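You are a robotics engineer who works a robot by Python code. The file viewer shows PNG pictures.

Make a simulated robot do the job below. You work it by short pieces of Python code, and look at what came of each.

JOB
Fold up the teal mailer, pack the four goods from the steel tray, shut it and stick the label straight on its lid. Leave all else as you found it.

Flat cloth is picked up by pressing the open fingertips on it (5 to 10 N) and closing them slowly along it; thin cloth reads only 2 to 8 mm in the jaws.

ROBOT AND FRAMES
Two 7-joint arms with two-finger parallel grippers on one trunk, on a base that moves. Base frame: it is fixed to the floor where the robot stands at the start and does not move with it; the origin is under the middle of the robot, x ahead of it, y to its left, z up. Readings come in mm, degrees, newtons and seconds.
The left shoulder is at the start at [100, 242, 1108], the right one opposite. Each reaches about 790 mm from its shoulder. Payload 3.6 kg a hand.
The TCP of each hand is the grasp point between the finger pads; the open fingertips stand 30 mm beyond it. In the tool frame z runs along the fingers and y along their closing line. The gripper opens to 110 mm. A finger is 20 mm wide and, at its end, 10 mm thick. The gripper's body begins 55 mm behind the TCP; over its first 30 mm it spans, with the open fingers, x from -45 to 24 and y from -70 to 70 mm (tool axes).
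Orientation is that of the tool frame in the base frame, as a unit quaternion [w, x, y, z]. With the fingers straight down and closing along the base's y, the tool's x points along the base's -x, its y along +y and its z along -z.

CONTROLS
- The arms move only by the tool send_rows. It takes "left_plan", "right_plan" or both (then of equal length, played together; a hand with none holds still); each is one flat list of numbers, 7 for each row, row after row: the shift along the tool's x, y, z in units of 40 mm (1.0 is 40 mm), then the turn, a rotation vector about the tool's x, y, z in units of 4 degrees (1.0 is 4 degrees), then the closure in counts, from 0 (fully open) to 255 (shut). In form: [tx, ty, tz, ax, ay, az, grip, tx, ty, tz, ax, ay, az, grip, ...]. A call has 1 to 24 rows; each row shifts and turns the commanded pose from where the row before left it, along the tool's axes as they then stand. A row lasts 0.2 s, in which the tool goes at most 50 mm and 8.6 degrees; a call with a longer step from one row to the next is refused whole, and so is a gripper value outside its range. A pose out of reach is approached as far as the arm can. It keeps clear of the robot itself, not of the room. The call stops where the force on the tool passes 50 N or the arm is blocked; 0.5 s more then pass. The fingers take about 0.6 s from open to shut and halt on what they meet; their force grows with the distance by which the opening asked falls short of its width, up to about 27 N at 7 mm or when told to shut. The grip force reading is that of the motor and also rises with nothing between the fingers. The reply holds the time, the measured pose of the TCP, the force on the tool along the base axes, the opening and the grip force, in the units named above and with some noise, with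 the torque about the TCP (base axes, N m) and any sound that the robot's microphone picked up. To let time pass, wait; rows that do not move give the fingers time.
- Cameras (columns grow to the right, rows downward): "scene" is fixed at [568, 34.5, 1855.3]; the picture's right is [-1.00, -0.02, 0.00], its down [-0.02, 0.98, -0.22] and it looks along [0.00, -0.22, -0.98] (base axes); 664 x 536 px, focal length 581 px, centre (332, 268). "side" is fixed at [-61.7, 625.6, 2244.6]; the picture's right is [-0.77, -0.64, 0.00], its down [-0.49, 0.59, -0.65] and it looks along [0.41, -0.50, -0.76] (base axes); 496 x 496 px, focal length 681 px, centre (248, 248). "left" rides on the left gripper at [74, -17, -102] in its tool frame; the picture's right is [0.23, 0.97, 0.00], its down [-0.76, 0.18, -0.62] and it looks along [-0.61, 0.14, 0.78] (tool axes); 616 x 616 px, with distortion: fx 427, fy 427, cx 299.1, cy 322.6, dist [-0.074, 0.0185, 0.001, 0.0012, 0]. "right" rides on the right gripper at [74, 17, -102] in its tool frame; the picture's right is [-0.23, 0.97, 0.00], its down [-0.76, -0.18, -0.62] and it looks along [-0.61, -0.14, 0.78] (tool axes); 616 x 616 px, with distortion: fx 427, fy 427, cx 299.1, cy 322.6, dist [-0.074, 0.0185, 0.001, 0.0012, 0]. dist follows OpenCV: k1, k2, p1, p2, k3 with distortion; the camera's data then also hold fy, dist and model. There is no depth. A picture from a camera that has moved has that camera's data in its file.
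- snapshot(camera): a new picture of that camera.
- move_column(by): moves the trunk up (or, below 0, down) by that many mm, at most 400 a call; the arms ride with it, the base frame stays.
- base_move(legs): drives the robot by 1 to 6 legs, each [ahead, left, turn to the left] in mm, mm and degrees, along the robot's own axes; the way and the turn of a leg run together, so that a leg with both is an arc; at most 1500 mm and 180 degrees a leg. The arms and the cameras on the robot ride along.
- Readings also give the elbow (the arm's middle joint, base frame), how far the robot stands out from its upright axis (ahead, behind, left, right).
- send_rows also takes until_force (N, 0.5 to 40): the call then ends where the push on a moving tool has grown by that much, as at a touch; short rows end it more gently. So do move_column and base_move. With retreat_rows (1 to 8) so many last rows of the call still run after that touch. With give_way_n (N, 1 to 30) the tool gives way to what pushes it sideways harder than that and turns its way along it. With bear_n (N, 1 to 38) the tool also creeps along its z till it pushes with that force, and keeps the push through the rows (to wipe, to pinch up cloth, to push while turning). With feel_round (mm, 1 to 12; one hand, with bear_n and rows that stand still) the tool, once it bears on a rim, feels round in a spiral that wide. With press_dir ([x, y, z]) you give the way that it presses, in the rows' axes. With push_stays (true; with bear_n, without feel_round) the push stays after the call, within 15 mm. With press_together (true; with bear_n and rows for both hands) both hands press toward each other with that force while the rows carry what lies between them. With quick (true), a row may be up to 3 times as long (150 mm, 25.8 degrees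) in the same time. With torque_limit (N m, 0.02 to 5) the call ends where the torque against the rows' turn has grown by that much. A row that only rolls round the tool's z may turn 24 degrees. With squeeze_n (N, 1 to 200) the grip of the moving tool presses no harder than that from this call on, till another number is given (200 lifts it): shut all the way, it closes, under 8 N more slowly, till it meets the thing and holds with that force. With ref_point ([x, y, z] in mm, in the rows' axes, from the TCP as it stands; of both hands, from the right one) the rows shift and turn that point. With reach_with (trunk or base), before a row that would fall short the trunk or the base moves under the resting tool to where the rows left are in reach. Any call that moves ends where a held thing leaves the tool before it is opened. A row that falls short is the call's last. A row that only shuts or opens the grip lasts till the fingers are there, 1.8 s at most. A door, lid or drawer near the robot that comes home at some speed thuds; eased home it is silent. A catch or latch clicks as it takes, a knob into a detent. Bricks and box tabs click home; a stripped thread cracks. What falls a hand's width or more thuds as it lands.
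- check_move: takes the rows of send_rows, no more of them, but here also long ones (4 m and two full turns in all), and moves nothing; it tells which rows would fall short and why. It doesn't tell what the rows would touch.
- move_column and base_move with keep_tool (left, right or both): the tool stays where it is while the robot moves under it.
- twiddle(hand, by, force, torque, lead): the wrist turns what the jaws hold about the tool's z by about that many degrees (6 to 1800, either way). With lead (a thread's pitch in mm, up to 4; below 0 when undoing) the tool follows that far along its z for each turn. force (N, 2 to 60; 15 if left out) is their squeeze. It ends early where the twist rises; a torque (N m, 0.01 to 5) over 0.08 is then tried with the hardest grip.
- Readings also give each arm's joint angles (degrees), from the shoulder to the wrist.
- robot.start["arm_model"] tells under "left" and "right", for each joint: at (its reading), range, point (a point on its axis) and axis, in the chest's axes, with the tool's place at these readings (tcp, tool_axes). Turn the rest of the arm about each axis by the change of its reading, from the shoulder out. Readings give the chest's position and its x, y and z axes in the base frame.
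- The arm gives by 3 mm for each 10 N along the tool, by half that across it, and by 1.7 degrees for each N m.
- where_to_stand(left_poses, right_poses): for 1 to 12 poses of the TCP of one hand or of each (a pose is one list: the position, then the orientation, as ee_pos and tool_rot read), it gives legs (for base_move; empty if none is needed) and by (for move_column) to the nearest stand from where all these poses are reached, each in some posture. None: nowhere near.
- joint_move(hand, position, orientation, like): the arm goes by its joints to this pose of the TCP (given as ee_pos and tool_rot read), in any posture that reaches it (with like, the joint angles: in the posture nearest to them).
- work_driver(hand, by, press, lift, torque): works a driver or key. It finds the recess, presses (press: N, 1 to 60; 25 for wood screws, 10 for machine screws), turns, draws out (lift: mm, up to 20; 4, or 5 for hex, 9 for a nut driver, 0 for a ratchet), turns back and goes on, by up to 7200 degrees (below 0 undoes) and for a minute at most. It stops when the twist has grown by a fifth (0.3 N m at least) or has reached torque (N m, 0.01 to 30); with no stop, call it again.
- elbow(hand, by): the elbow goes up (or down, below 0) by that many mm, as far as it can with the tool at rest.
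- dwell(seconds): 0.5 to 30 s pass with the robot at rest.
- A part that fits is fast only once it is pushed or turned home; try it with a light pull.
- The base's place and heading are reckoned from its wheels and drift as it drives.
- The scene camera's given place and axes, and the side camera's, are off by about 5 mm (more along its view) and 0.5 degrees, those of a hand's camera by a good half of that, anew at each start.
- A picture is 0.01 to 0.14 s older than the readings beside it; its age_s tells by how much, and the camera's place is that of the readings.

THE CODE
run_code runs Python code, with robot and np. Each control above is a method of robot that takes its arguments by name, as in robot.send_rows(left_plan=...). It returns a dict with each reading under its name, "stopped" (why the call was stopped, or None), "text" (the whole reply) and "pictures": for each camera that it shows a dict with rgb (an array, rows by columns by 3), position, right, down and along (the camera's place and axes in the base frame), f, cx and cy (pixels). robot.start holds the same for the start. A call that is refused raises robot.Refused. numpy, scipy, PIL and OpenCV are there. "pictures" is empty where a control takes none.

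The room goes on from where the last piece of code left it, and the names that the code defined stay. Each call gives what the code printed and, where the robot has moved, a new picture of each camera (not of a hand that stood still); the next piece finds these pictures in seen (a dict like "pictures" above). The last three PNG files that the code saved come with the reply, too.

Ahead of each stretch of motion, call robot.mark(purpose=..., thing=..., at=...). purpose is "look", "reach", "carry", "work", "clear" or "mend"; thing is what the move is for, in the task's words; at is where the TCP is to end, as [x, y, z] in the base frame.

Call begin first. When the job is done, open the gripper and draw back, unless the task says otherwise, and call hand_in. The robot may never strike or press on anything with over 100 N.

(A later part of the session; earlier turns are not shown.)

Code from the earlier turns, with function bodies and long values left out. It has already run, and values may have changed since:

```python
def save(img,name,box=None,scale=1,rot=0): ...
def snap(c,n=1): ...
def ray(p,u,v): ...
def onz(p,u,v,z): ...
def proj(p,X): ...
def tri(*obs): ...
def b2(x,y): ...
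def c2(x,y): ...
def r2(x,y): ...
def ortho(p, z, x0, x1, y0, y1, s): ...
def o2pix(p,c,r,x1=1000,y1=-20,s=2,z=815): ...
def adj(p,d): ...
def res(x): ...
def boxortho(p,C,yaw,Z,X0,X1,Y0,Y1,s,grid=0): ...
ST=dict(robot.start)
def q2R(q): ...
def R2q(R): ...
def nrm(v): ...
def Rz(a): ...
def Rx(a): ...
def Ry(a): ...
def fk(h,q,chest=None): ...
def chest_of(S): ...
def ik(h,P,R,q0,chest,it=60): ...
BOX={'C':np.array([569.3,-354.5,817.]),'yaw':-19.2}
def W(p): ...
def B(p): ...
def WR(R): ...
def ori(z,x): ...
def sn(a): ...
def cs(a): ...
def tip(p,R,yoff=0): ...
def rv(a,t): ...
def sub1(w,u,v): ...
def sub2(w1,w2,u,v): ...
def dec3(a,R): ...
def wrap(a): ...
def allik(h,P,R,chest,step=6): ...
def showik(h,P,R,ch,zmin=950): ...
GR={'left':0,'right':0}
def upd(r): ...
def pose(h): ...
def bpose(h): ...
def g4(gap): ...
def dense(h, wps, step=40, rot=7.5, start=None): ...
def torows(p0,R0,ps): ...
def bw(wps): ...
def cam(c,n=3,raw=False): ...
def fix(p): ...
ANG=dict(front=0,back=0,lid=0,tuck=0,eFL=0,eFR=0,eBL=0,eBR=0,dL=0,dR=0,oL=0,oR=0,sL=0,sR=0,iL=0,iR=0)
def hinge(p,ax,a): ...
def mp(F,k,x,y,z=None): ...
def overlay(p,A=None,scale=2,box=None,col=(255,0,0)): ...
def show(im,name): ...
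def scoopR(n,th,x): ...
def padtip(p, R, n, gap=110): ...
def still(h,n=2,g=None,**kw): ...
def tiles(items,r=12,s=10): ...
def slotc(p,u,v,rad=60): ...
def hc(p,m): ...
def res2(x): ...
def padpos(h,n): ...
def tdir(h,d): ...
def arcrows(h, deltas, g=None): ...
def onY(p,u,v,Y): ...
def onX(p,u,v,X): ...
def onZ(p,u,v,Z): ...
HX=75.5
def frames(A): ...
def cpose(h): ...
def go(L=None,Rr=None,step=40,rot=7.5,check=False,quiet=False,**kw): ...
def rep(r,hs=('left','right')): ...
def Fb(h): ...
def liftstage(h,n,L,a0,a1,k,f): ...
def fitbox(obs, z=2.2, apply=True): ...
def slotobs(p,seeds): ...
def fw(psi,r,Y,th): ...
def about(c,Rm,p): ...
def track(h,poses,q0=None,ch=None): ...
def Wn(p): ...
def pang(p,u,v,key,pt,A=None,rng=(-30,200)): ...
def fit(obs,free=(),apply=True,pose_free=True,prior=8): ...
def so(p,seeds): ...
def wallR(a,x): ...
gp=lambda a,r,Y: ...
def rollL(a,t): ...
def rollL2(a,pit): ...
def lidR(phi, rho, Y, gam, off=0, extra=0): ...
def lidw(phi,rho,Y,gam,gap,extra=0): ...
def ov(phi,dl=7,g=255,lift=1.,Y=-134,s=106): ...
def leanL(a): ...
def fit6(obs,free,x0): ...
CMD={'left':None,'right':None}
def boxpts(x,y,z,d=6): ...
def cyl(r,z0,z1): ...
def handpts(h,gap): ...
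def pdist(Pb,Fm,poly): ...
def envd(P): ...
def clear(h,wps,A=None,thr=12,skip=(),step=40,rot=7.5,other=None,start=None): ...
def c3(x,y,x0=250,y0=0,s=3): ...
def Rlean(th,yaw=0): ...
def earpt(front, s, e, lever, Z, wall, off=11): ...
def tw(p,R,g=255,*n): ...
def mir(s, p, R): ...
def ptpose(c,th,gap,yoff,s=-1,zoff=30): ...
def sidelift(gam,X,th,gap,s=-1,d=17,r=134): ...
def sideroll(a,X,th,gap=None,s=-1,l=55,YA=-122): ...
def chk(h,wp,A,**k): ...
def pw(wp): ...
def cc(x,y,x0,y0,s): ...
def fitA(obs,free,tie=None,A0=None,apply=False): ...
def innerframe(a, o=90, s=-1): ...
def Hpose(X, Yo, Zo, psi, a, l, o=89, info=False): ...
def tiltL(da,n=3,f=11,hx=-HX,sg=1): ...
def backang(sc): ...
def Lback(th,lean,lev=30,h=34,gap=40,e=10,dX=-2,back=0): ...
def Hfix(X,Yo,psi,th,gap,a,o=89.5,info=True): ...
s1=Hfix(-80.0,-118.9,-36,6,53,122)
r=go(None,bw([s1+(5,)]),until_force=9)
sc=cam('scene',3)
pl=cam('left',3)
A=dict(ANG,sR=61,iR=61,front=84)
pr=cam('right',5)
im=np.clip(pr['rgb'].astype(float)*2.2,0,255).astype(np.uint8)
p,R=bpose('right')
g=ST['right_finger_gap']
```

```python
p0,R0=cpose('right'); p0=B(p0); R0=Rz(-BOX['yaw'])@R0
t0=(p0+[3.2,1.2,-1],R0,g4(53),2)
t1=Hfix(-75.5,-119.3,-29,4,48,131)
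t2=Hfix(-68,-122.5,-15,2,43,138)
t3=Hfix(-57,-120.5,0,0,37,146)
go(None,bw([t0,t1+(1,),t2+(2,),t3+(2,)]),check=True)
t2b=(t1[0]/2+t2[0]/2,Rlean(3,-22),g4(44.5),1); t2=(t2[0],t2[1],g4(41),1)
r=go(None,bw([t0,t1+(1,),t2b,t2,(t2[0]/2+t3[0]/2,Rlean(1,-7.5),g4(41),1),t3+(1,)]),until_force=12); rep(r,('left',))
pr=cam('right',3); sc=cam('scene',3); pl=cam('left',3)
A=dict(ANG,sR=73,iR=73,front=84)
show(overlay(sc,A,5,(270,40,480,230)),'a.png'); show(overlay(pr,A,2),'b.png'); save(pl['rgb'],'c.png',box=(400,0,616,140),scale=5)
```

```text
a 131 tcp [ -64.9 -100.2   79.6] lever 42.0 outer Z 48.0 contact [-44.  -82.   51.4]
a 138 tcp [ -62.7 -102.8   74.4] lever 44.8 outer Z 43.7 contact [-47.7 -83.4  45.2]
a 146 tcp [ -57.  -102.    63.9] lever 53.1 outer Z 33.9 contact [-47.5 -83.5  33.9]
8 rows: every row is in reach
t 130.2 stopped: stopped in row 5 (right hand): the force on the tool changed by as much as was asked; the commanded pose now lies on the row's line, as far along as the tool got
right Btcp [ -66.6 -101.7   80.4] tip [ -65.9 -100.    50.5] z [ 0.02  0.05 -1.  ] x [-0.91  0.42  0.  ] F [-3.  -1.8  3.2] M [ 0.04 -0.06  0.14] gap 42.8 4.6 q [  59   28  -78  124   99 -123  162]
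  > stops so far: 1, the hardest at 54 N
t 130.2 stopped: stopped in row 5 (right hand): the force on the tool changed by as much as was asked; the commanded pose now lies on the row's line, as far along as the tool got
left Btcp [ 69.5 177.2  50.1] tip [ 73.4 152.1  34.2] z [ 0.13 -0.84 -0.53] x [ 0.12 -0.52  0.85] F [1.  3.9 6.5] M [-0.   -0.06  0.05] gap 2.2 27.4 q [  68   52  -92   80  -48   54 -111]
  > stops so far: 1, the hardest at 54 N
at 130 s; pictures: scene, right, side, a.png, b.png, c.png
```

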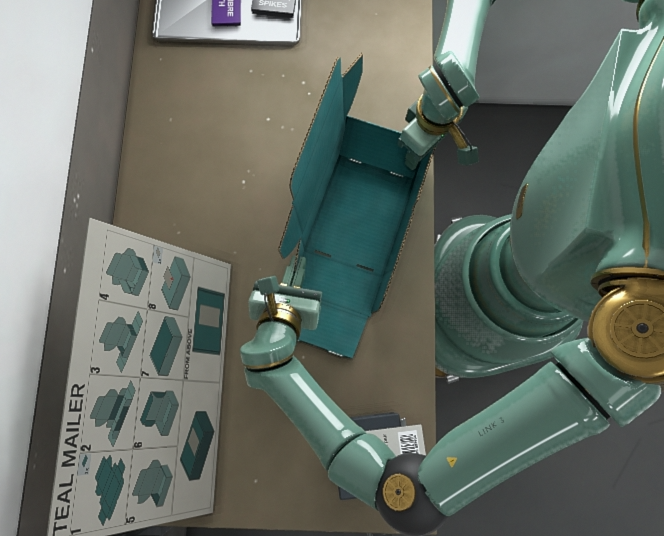

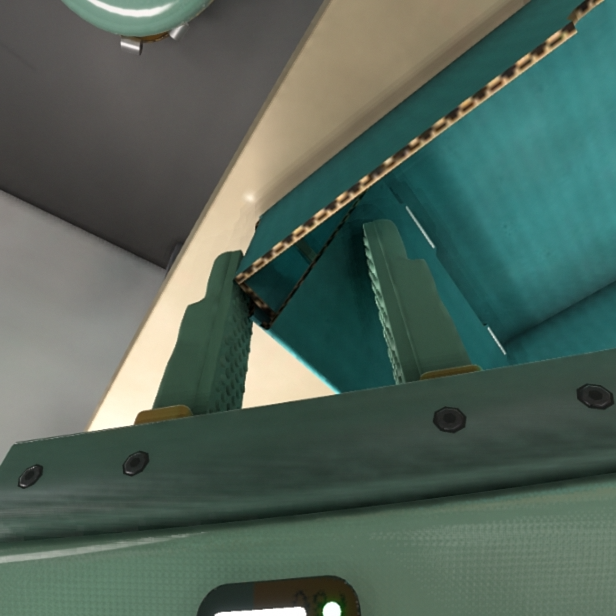

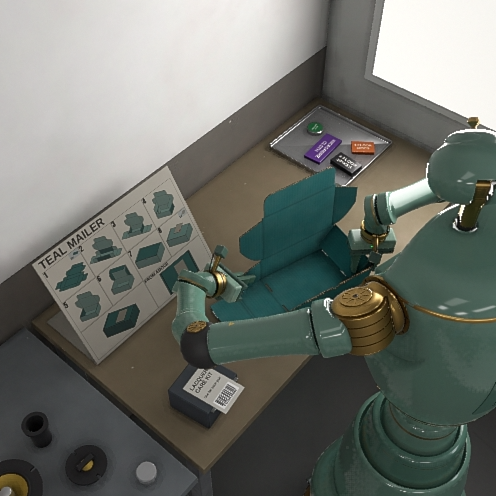

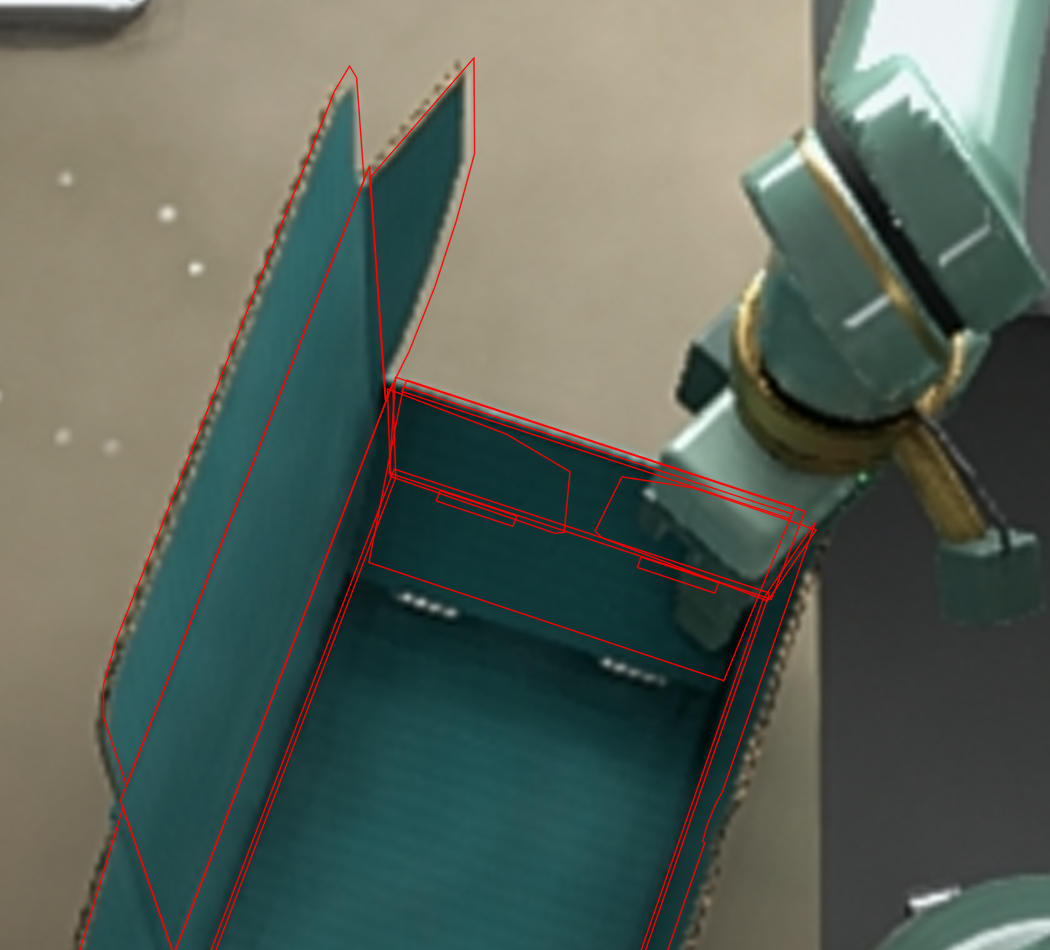

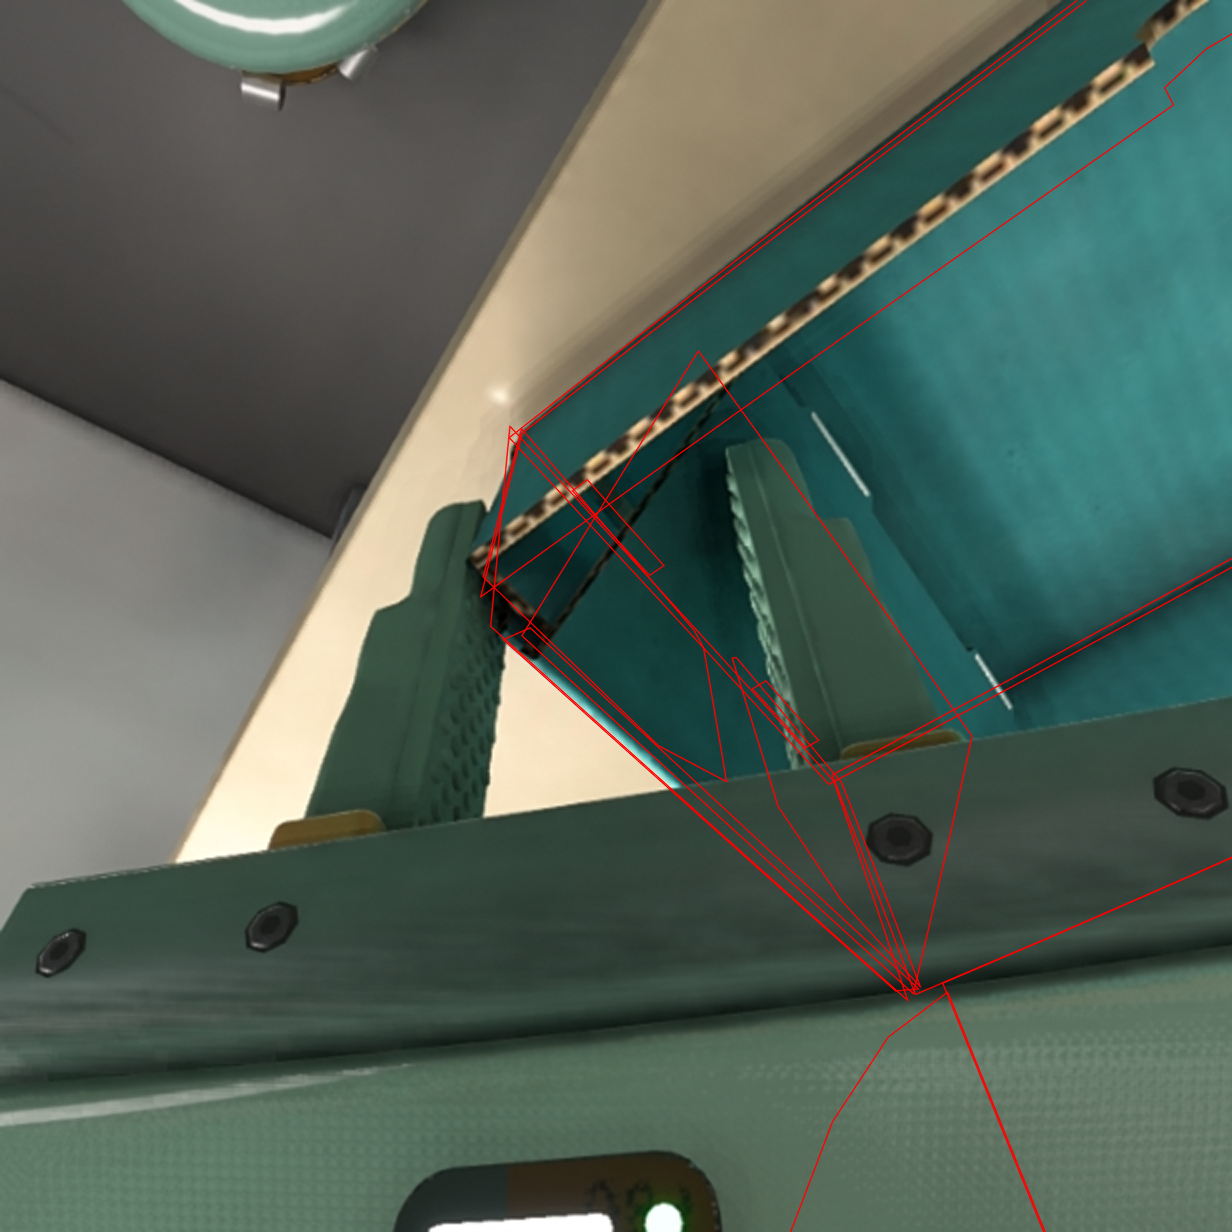

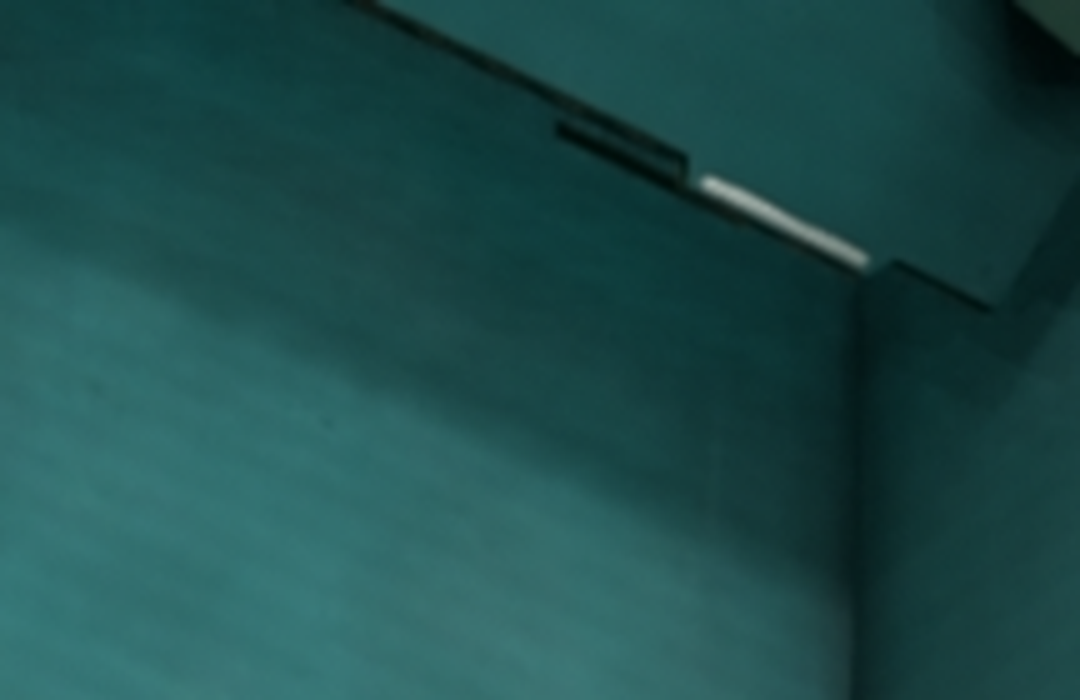

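```python
pr=cam('right',5)
im=np.clip(pr['rgb'].astype(float)*1.8,0,255).astype(np.uint8); save(im,'a.png',box=(200,190,340,350),scale=8)
print(B(pr['position']))
for nm,xy,Z in [('front top corner',(470,558),73),('front notch',(1150,50),73),('outer top corner',(505,640),75),('base corner',(517,432),1),('tab front',(813,413),28),('tab back',(1010,708),28)]:
    print(nm,onZ(pr,*cc(*xy,0,0,2),Z).round(1))
p,R=bpose('right'); g=ST['right_finger_gap']
for x in (10,-10): print((p+R@np.array([x,-g/2,30.])).round(1),(p+R@np.array([x,-g/2,7.])).round(1),'inner',(p+R@np.array([x,g/2,30.])).round(1))
print(tri((pr,*cc(840,455,0,0,2)),(pl,*cc(785,222,400,0,5))), B(tri((pr,*cc(840,455,0,0,2)),(pl,*cc(785,222,400,0,5)))[0]))
```

```text
[-132.52  -62.16  182.75]
front top corner [ -87.1 -114.3   73. ]
front notch [-88.1  -9.8  73. ]
outer top corner [ -73.3 -119.6   75. ]
base corner [ -74.9 -117.5    1. ]
tab front [-50.2 -62.5  28. ]
tab back [ 52.6 -61.3  28. ]
[ -84.  -115.1   49.2] [ -84.5 -116.4   72.2] inner [-65.9 -76.4  51.7]
[ -65.9 -123.6   49.2] [ -66.4 -124.9   72.1] inner [-47.8 -84.9  51.7]
(array([ 454.7, -373. ,  849.1]), [0.3, 0.3]) [-39.11 -62.44  27.8 ]
at 130 s; pictures: a.png
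```

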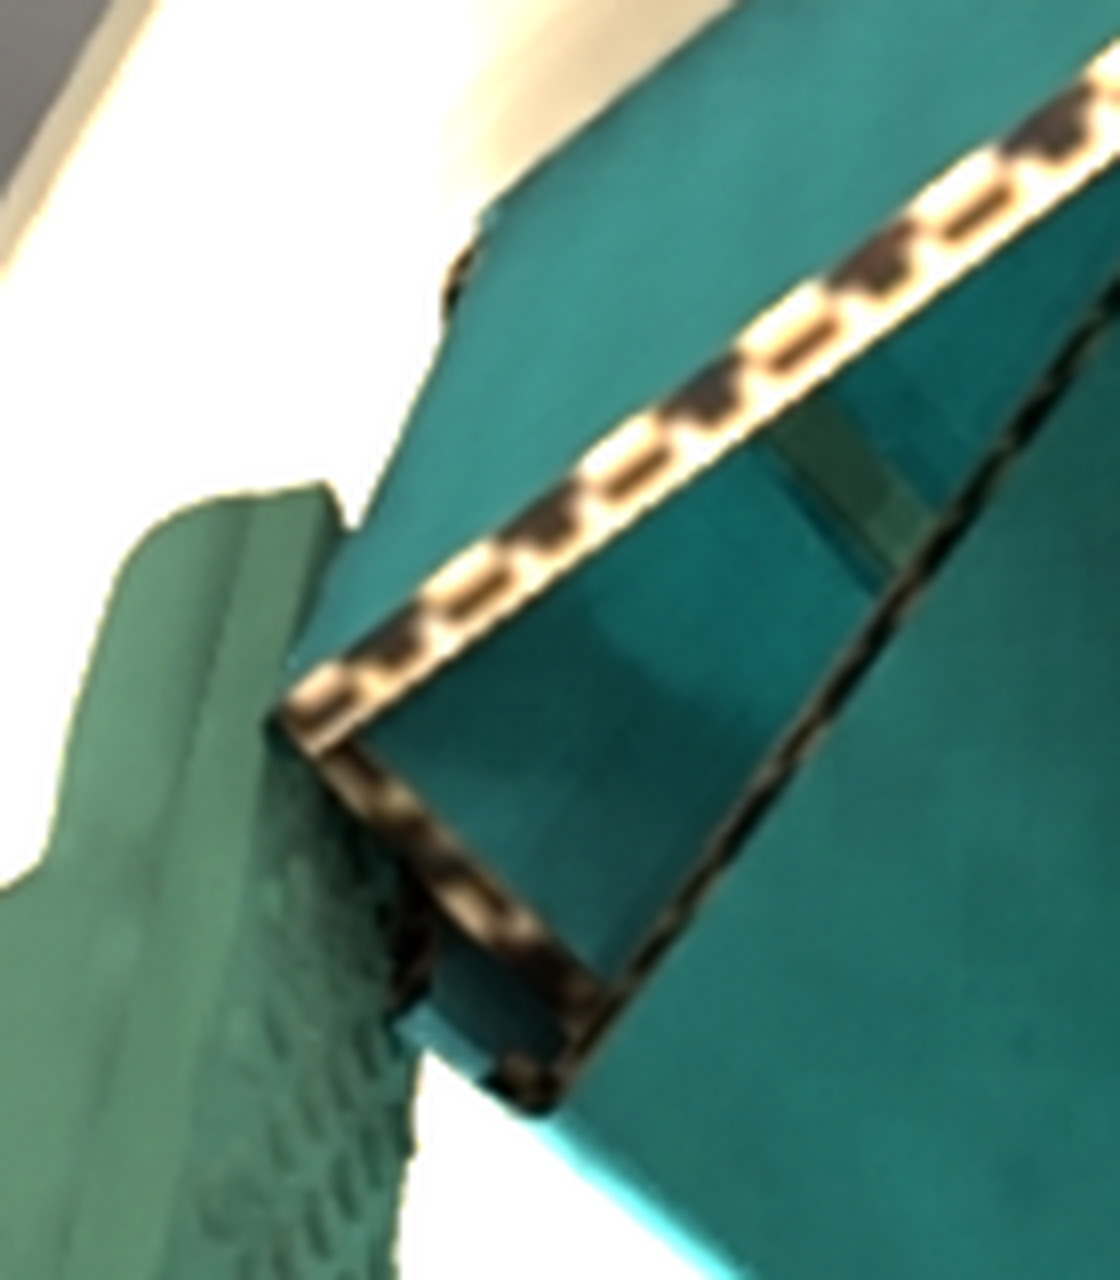

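```python
def Hc(X,Y,psi,th,gap,Zin,Zref=72):
    # outer pad's centre line passes (X,Y) at height Zref; inner pad tip at height Zin
    R=Rlean(th,psi); p=np.array([X,Y,0.])-R@np.array([0,-gap/2,30.]); zi=(p+R@np.array([0,gap/2,30.]))[2]
    Zo=Zin-zi; p=p+[0,0,Zo]; k=(Zref-Zo)/R[2,2]; p[:2]-=k*R[:2,2]
    return p,R,g4(gap)
u0=Hc(-78,-121.5,-29,3,52,58)
u1=Hc(-82.9,-119.0,-35,3,60,65)
u2=Hc(-74.9,-118.3,-35,2,60,65)
u3=Hc(-74.9,-118.3,-35,0,46,48)
u4=Hc(-74.9,-118.3,-35,0,35,22)
for w in (u0,u1,u2,u3,u4): print(pw(w), showik('right',W(w[0]),WR(w[1]),chest_of(ST),930))
CMD['right']=None; GR['right']=g4(42.8)
go(None,bw([u0,u1,u2,u3,u4]),check=True)
```

```text
p[-65.7 -99.4  86.6] tip[-65.  -98.   56.6] z[ 0.03  0.05 -1.  ] y[0.48 0.87 0.05] gap52 () m30 [  94   24 -113  124 -132   82  -66] ez1196 (975..1350) | m13 [ 112   13 -132  124   94  -57  159] ez1285 (1011..1350)
p[-66.3 -95.3  93.4] tip[-65.4 -94.   63.4] z[ 0.03  0.04 -1.  ] y[0.57 0.82 0.05] gap60 () m30 [  96   23 -113  124 -131   82  -59] ez1203 (980..1358) | m 8 [ 121    5 -139  124   94  -43  164] ez1329 (1106..1358)
p[-58.1 -94.3  93.9] tip[-57.5 -93.5  64. ] z[ 0.02  0.03 -1.  ] y[0.57 0.82 0.03] gap60 () m30 [  97   23 -113  122 -128   82  -61] ez1208 (985..1359) | m11 [ 118    8 -136  122   98  -49  160] ez1314 (1087..1359)
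p[-61.7 -99.5  78. ] tip[-61.7 -99.5  48. ] z[ 0.  0. -1.] y[0.57 0.82 0.  ] gap46 () m30 [  93   23 -113  120 -130   84  -63] ez1190 (975..1342) | m11 [ 115    8 -136  120   98  -52  161] ez1296 (1073..1342)
p[ -64.9 -104.    52. ] tip[ -64.9 -104.    22. ] z[ 0.  0. -1.] y[0.57 0.82 0.  ] gap35 () m29 [  92   22 -117  119 -131   79  -60] ez1184 (959..1312) | m 8 [ 109   10 -135  119   93  -54  163] ez1265 (991..1312)
5 rows: every row is in reach
at 130 s; pictures: scene, side
```

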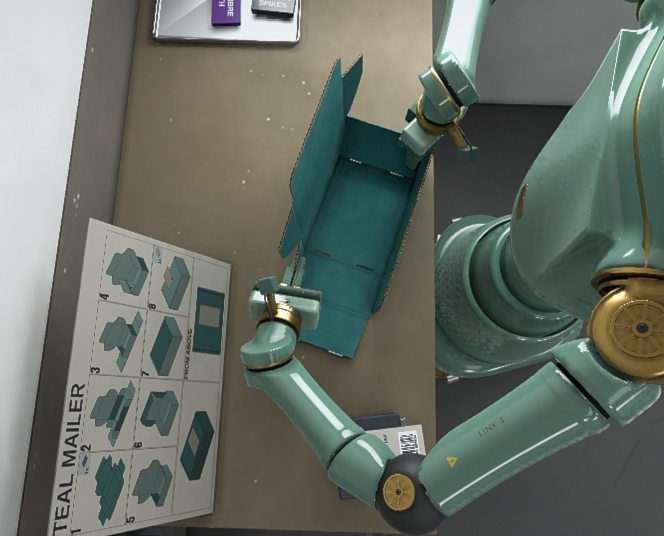

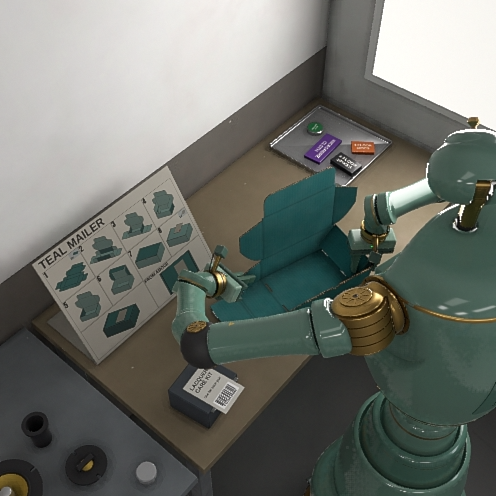

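```python
u0=Hc(-78.5,-121.5,-30,2.5,47,52)
u1=Hc(-83.4,-119.2,-35,2,50.5,52)
robot.mark(purpose='mend',thing='front right corner of the teal mailer',at=[float(v) for v in W(u4[0])])
r=go(None,bw([u0,u1])); rep(r,('left',))
def corner_report(pr):
    p,R=bpose('right'); g=ST['right_finger_gap']
    for x in (10,0,-10):
        t=p+R@np.array([x,-g/2,30.]); print('outer tip',t.round(1),'at72',(t+(72-t[2])/R[2,2]*R[:,2]).round(1),'inner',(p+R@np.array([x,g/2,30.])).round(1))
    im=np.clip(pr['rgb'].astype(float)*1.6,0,255).astype(np.uint8); save(im,'a.png',box=(180,190,340,350),scale=7)
pr=cam('right',4); corner_report(pr)
```

```text
t 131.0 stopped: None
right Btcp [-68.2 -98.1  81.1] tip [-67.5 -97.3  51.1] z [ 0.02  0.03 -1.  ] x [-0.82  0.58 -0.  ] F [ 0.2 -0.3  2. ] M [ 0.08 -0.03  0.03] gap 51.1 2.0 q [  65   27  -85  123  100 -118  172]
  > stops so far: 1, the hardest at 54 N
t 131.0 stopped: None
left Btcp [ 67.9 174.7  50.8] tip [ 71.8 149.6  34.9] z [ 0.13 -0.84 -0.53] x [ 0.12 -0.52  0.85] F [0.3 2.  6.2] M [0.26 0.03 0.  ] gap 2.2 27.1 q [  68   52  -92   80  -48   54 -111]
  > stops so far: 1, the hardest at 54 N
outer tip [ -90.3 -112.4   50.2] at72 [ -90.9 -113.    72. ] inner [-60.9 -70.6  52. ]
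outer tip [ -82.2 -118.2   50.2] at72 [ -82.7 -118.7   72. ] inner [-52.8 -76.4  52. ]
outer tip [ -74.  -123.9   50.2] at72 [ -74.5 -124.5   72. ] inner [-44.6 -82.2  52.1]
at 131 s; pictures: scene, right, side, a.png
```

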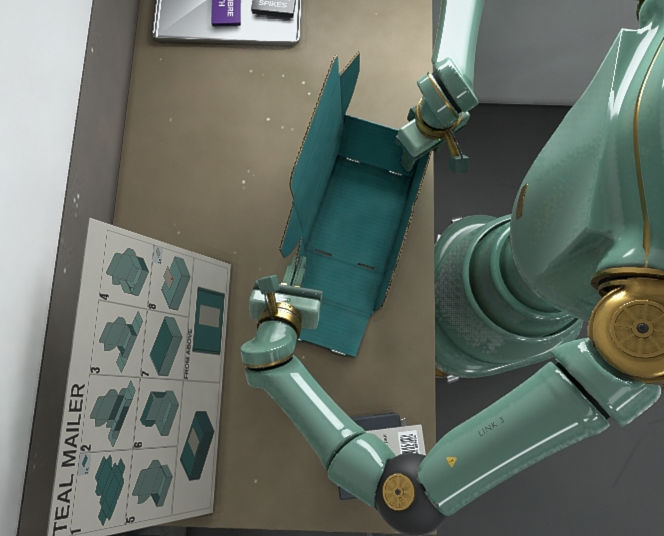

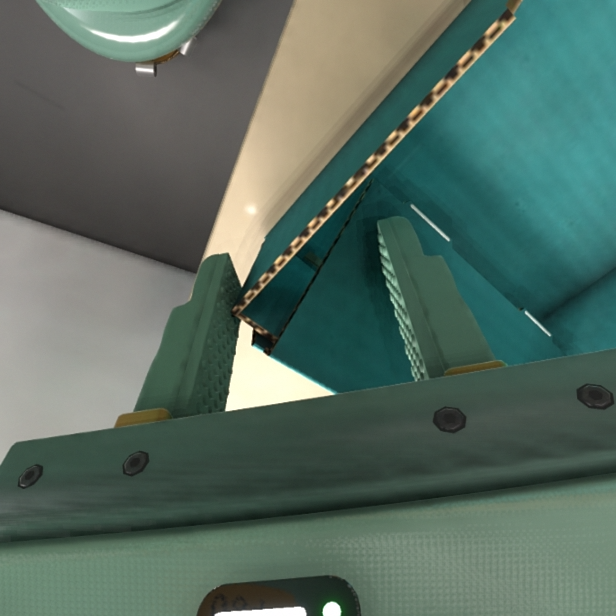

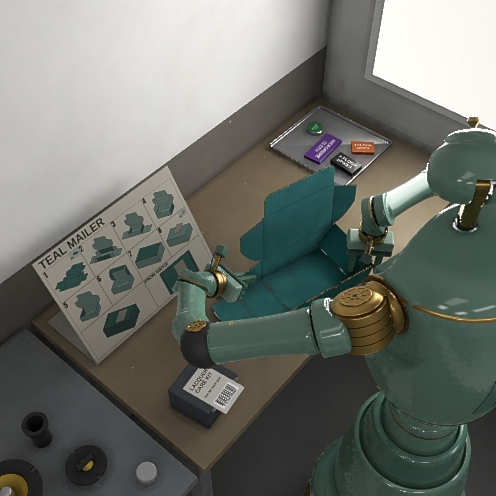

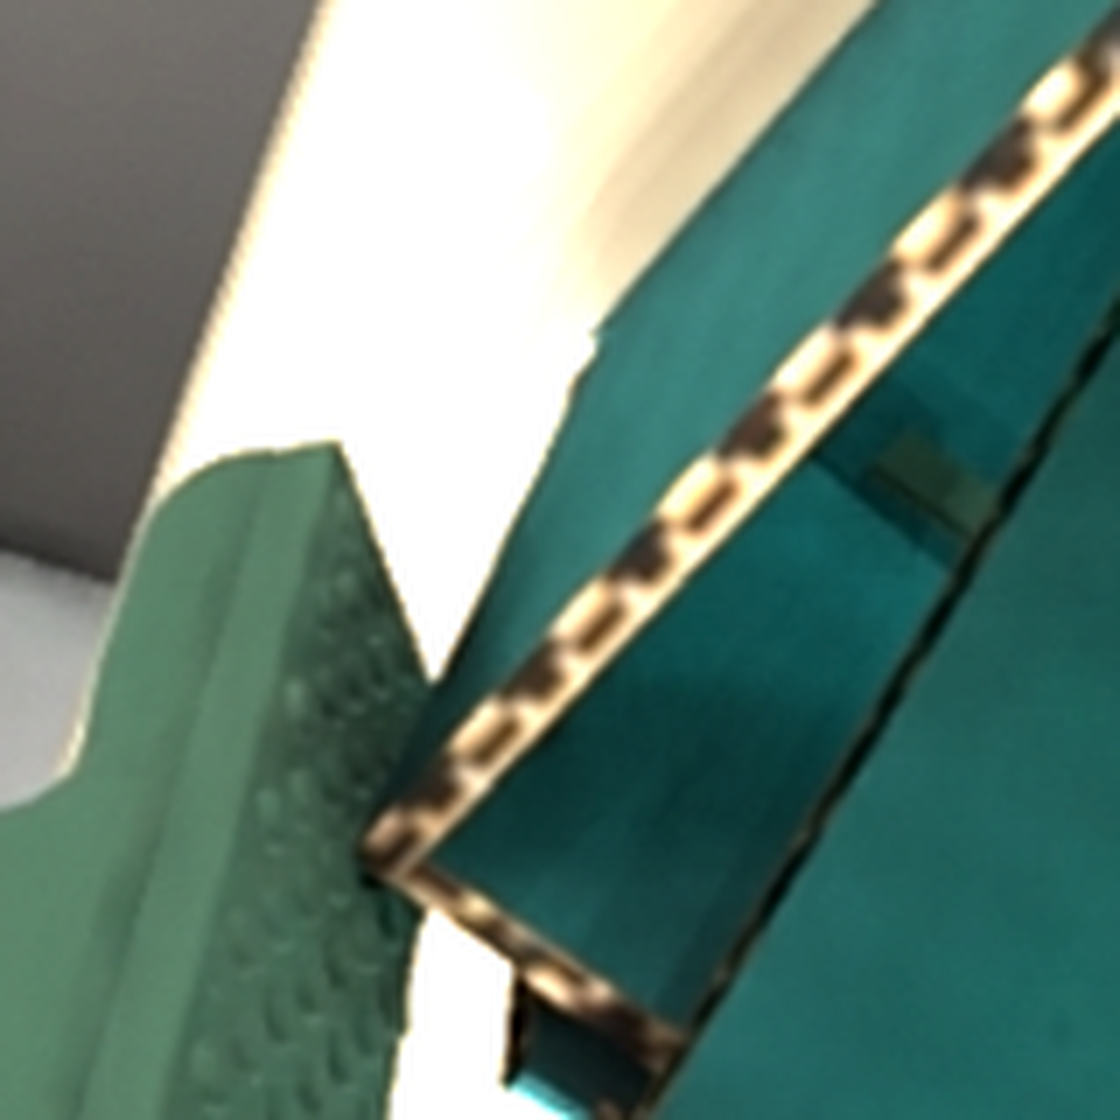

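```python
for nm,xy,Z in [('front top corner',(360,858),73),('outer top corner',(505,1083),75),('base corner',(597,330),1)]:
    print(nm,onZ(pr,*cc(*xy,180,190,7),Z).round(1))
print('notch',onZ(pr,508,11,73).round(1),'tabs',onZ(pr,412,206,28).round(1),onZ(pr,550,336,28).round(1))
sc=cam('scene',3); pl=cam('left',3)
show(overlay(sc,dict(ANG,sR=66,iR=66),3,(250,20,500,380)),'a.png'); show(overlay(pl,dict(ANG,sR=66,iR=66),2),'b.png')
```

```text
front top corner [ -85.  -119.6   73. ]
outer top corner [ -72.6 -124.6   75. ]
base corner [ -72.3 -121.8    1. ]
notch [-88.6 -15.4  73. ] tabs [-45.9 -63.4  28. ] [ 59.4 -59.9  28. ]
at 131 s; pictures: a.png, b.png
```

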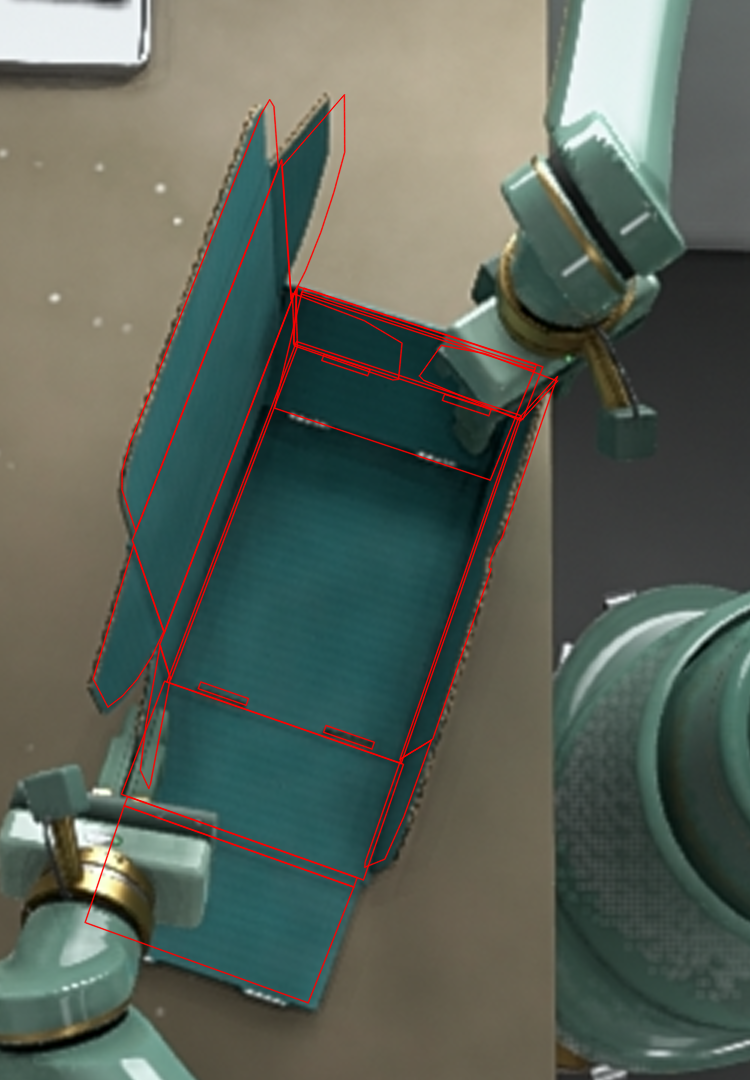

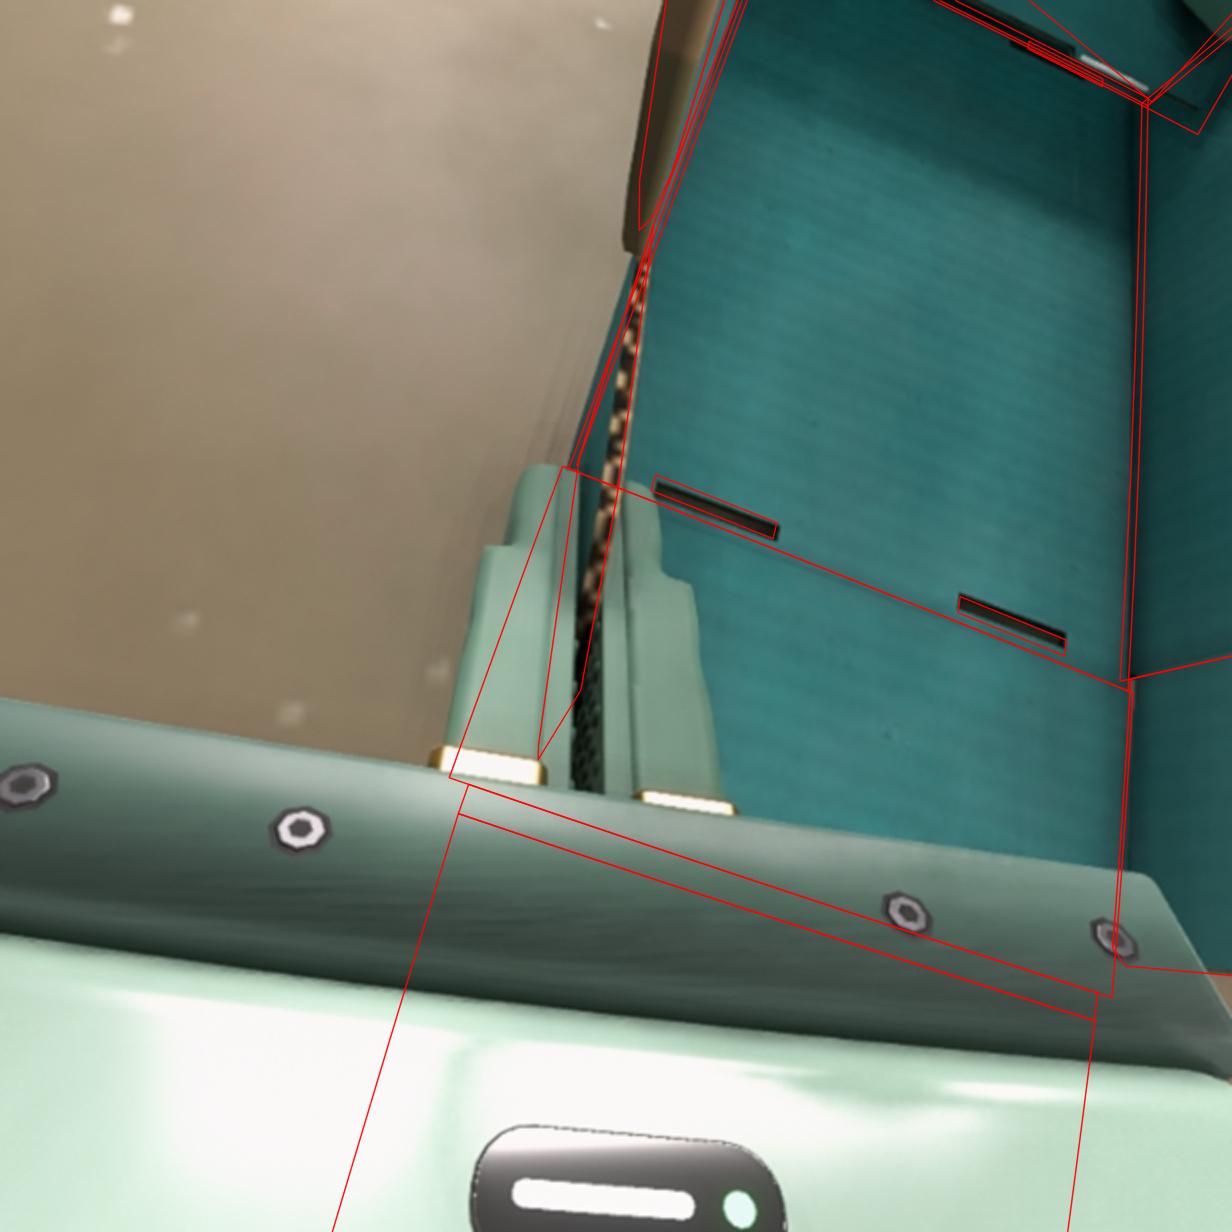

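```python
v1=Hc(-83.2,-119.0,-35,2,59,64)
v2=Hc(-77.8,-118.1,-35,1,59,64)
r=go(None,bw([v1+(2,),v2+(2,)])); rep(r,('left',))
pr=cam('right',4); corner_report(pr)
```

```text
t 132.3 stopped: None
right Btcp [-60.3 -93.4  93.7] tip [-59.9 -93.   63.7] z [ 0.01  0.01 -1.  ] x [-0.82  0.57 -0.  ] F [-1.2 -2.6  0.7] M [0.03 0.01 0.03] gap 59.7 1.6 q [  74   26  -91  122  103 -111  172]
  > stops so far: 1, the hardest at 54 N
t 132.3 stopped: None
left Btcp [ 68.  174.7  50.5] tip [ 71.8 149.5  34.7] z [ 0.13 -0.84 -0.53] x [ 0.12 -0.51  0.85] F [0.7 4.2 6.9] M [-0.19 -0.03  0.  ] gap 2.2 27.2 q [  67   52  -92   80  -48   54 -112]
  > stops so far: 1, the hardest at 54 N
outer tip [ -85.2 -111.7   63.2] at72 [ -85.3 -111.8   72. ] inner [-51.  -62.9  64.1]
outer tip [ -77.  -117.5   63.2] at72 [ -77.2 -117.6   72. ] inner [-42.8 -68.6  64.2]
outer tip [ -68.9 -123.2   63.3] at72 [ -69.  -123.3   72. ] inner [-34.6 -74.3  64.2]
at 132 s; pictures: scene, right, side, a.png
```

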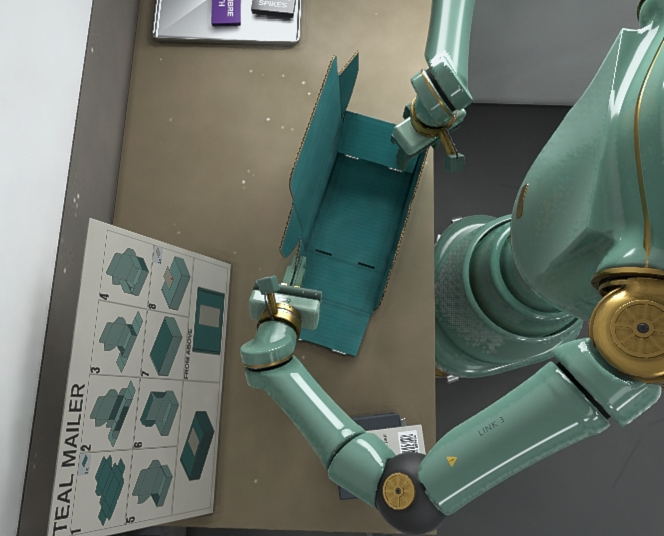

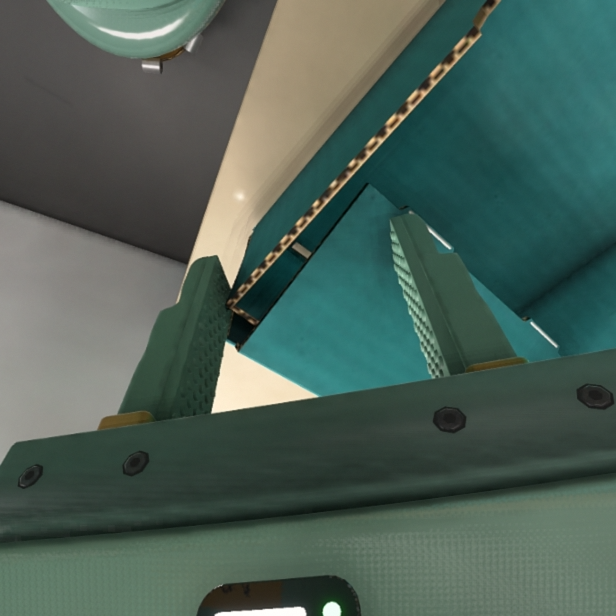

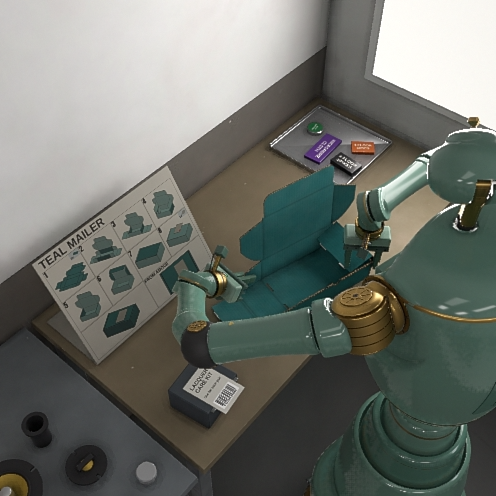

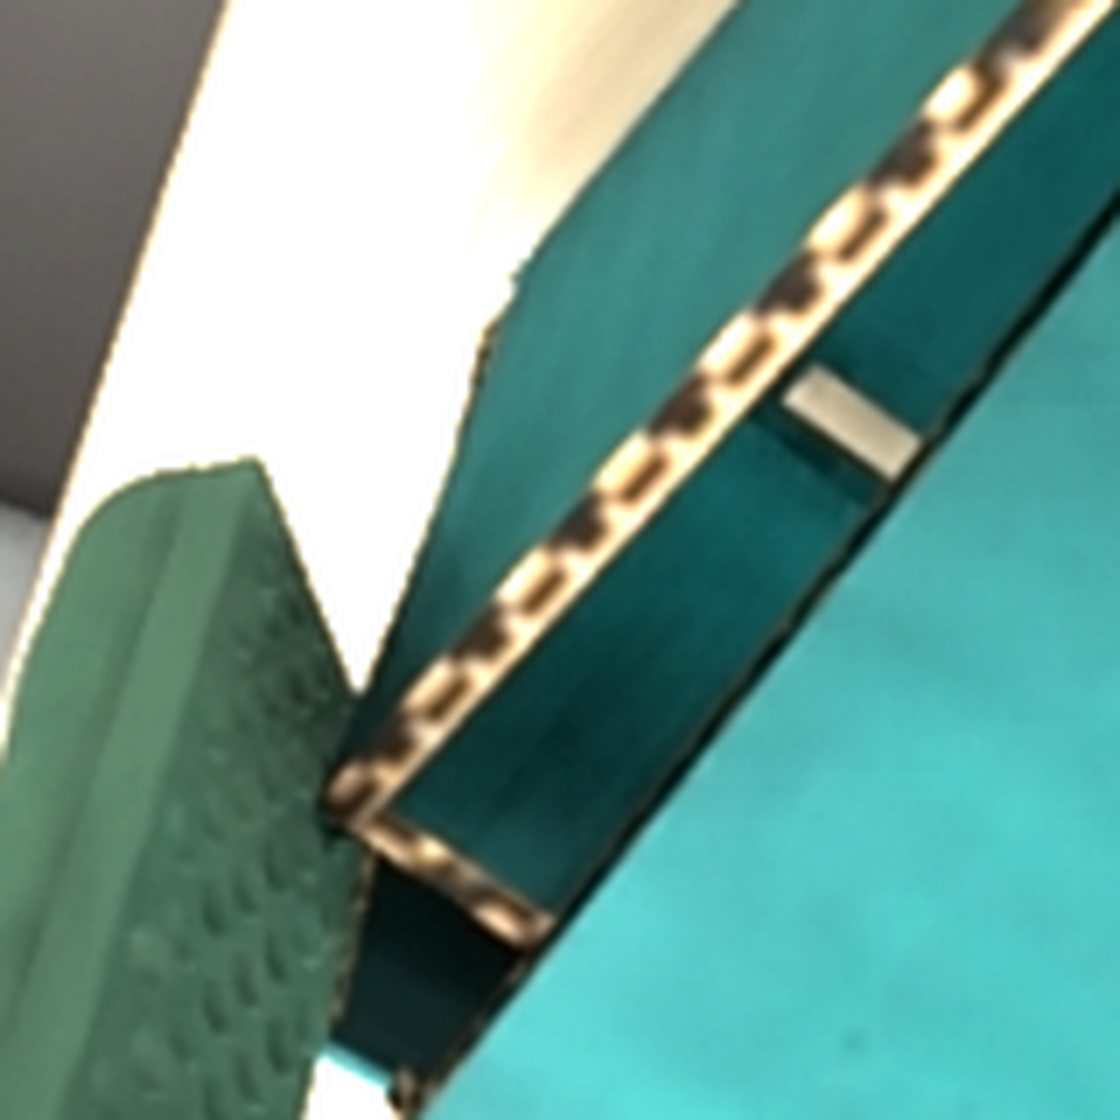

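```python
pl=cam('left',4); sc=cam('scene',4); sd=cam('side',3)
save(pl['rgb'],'a.png',scale=2); save(pr['rgb'],'b.png',scale=2); save(sc['rgb'],'c.png',box=(260,40,480,370),scale=4)
```

```text
at 132 s; pictures: a.png, b.png, c.png
```

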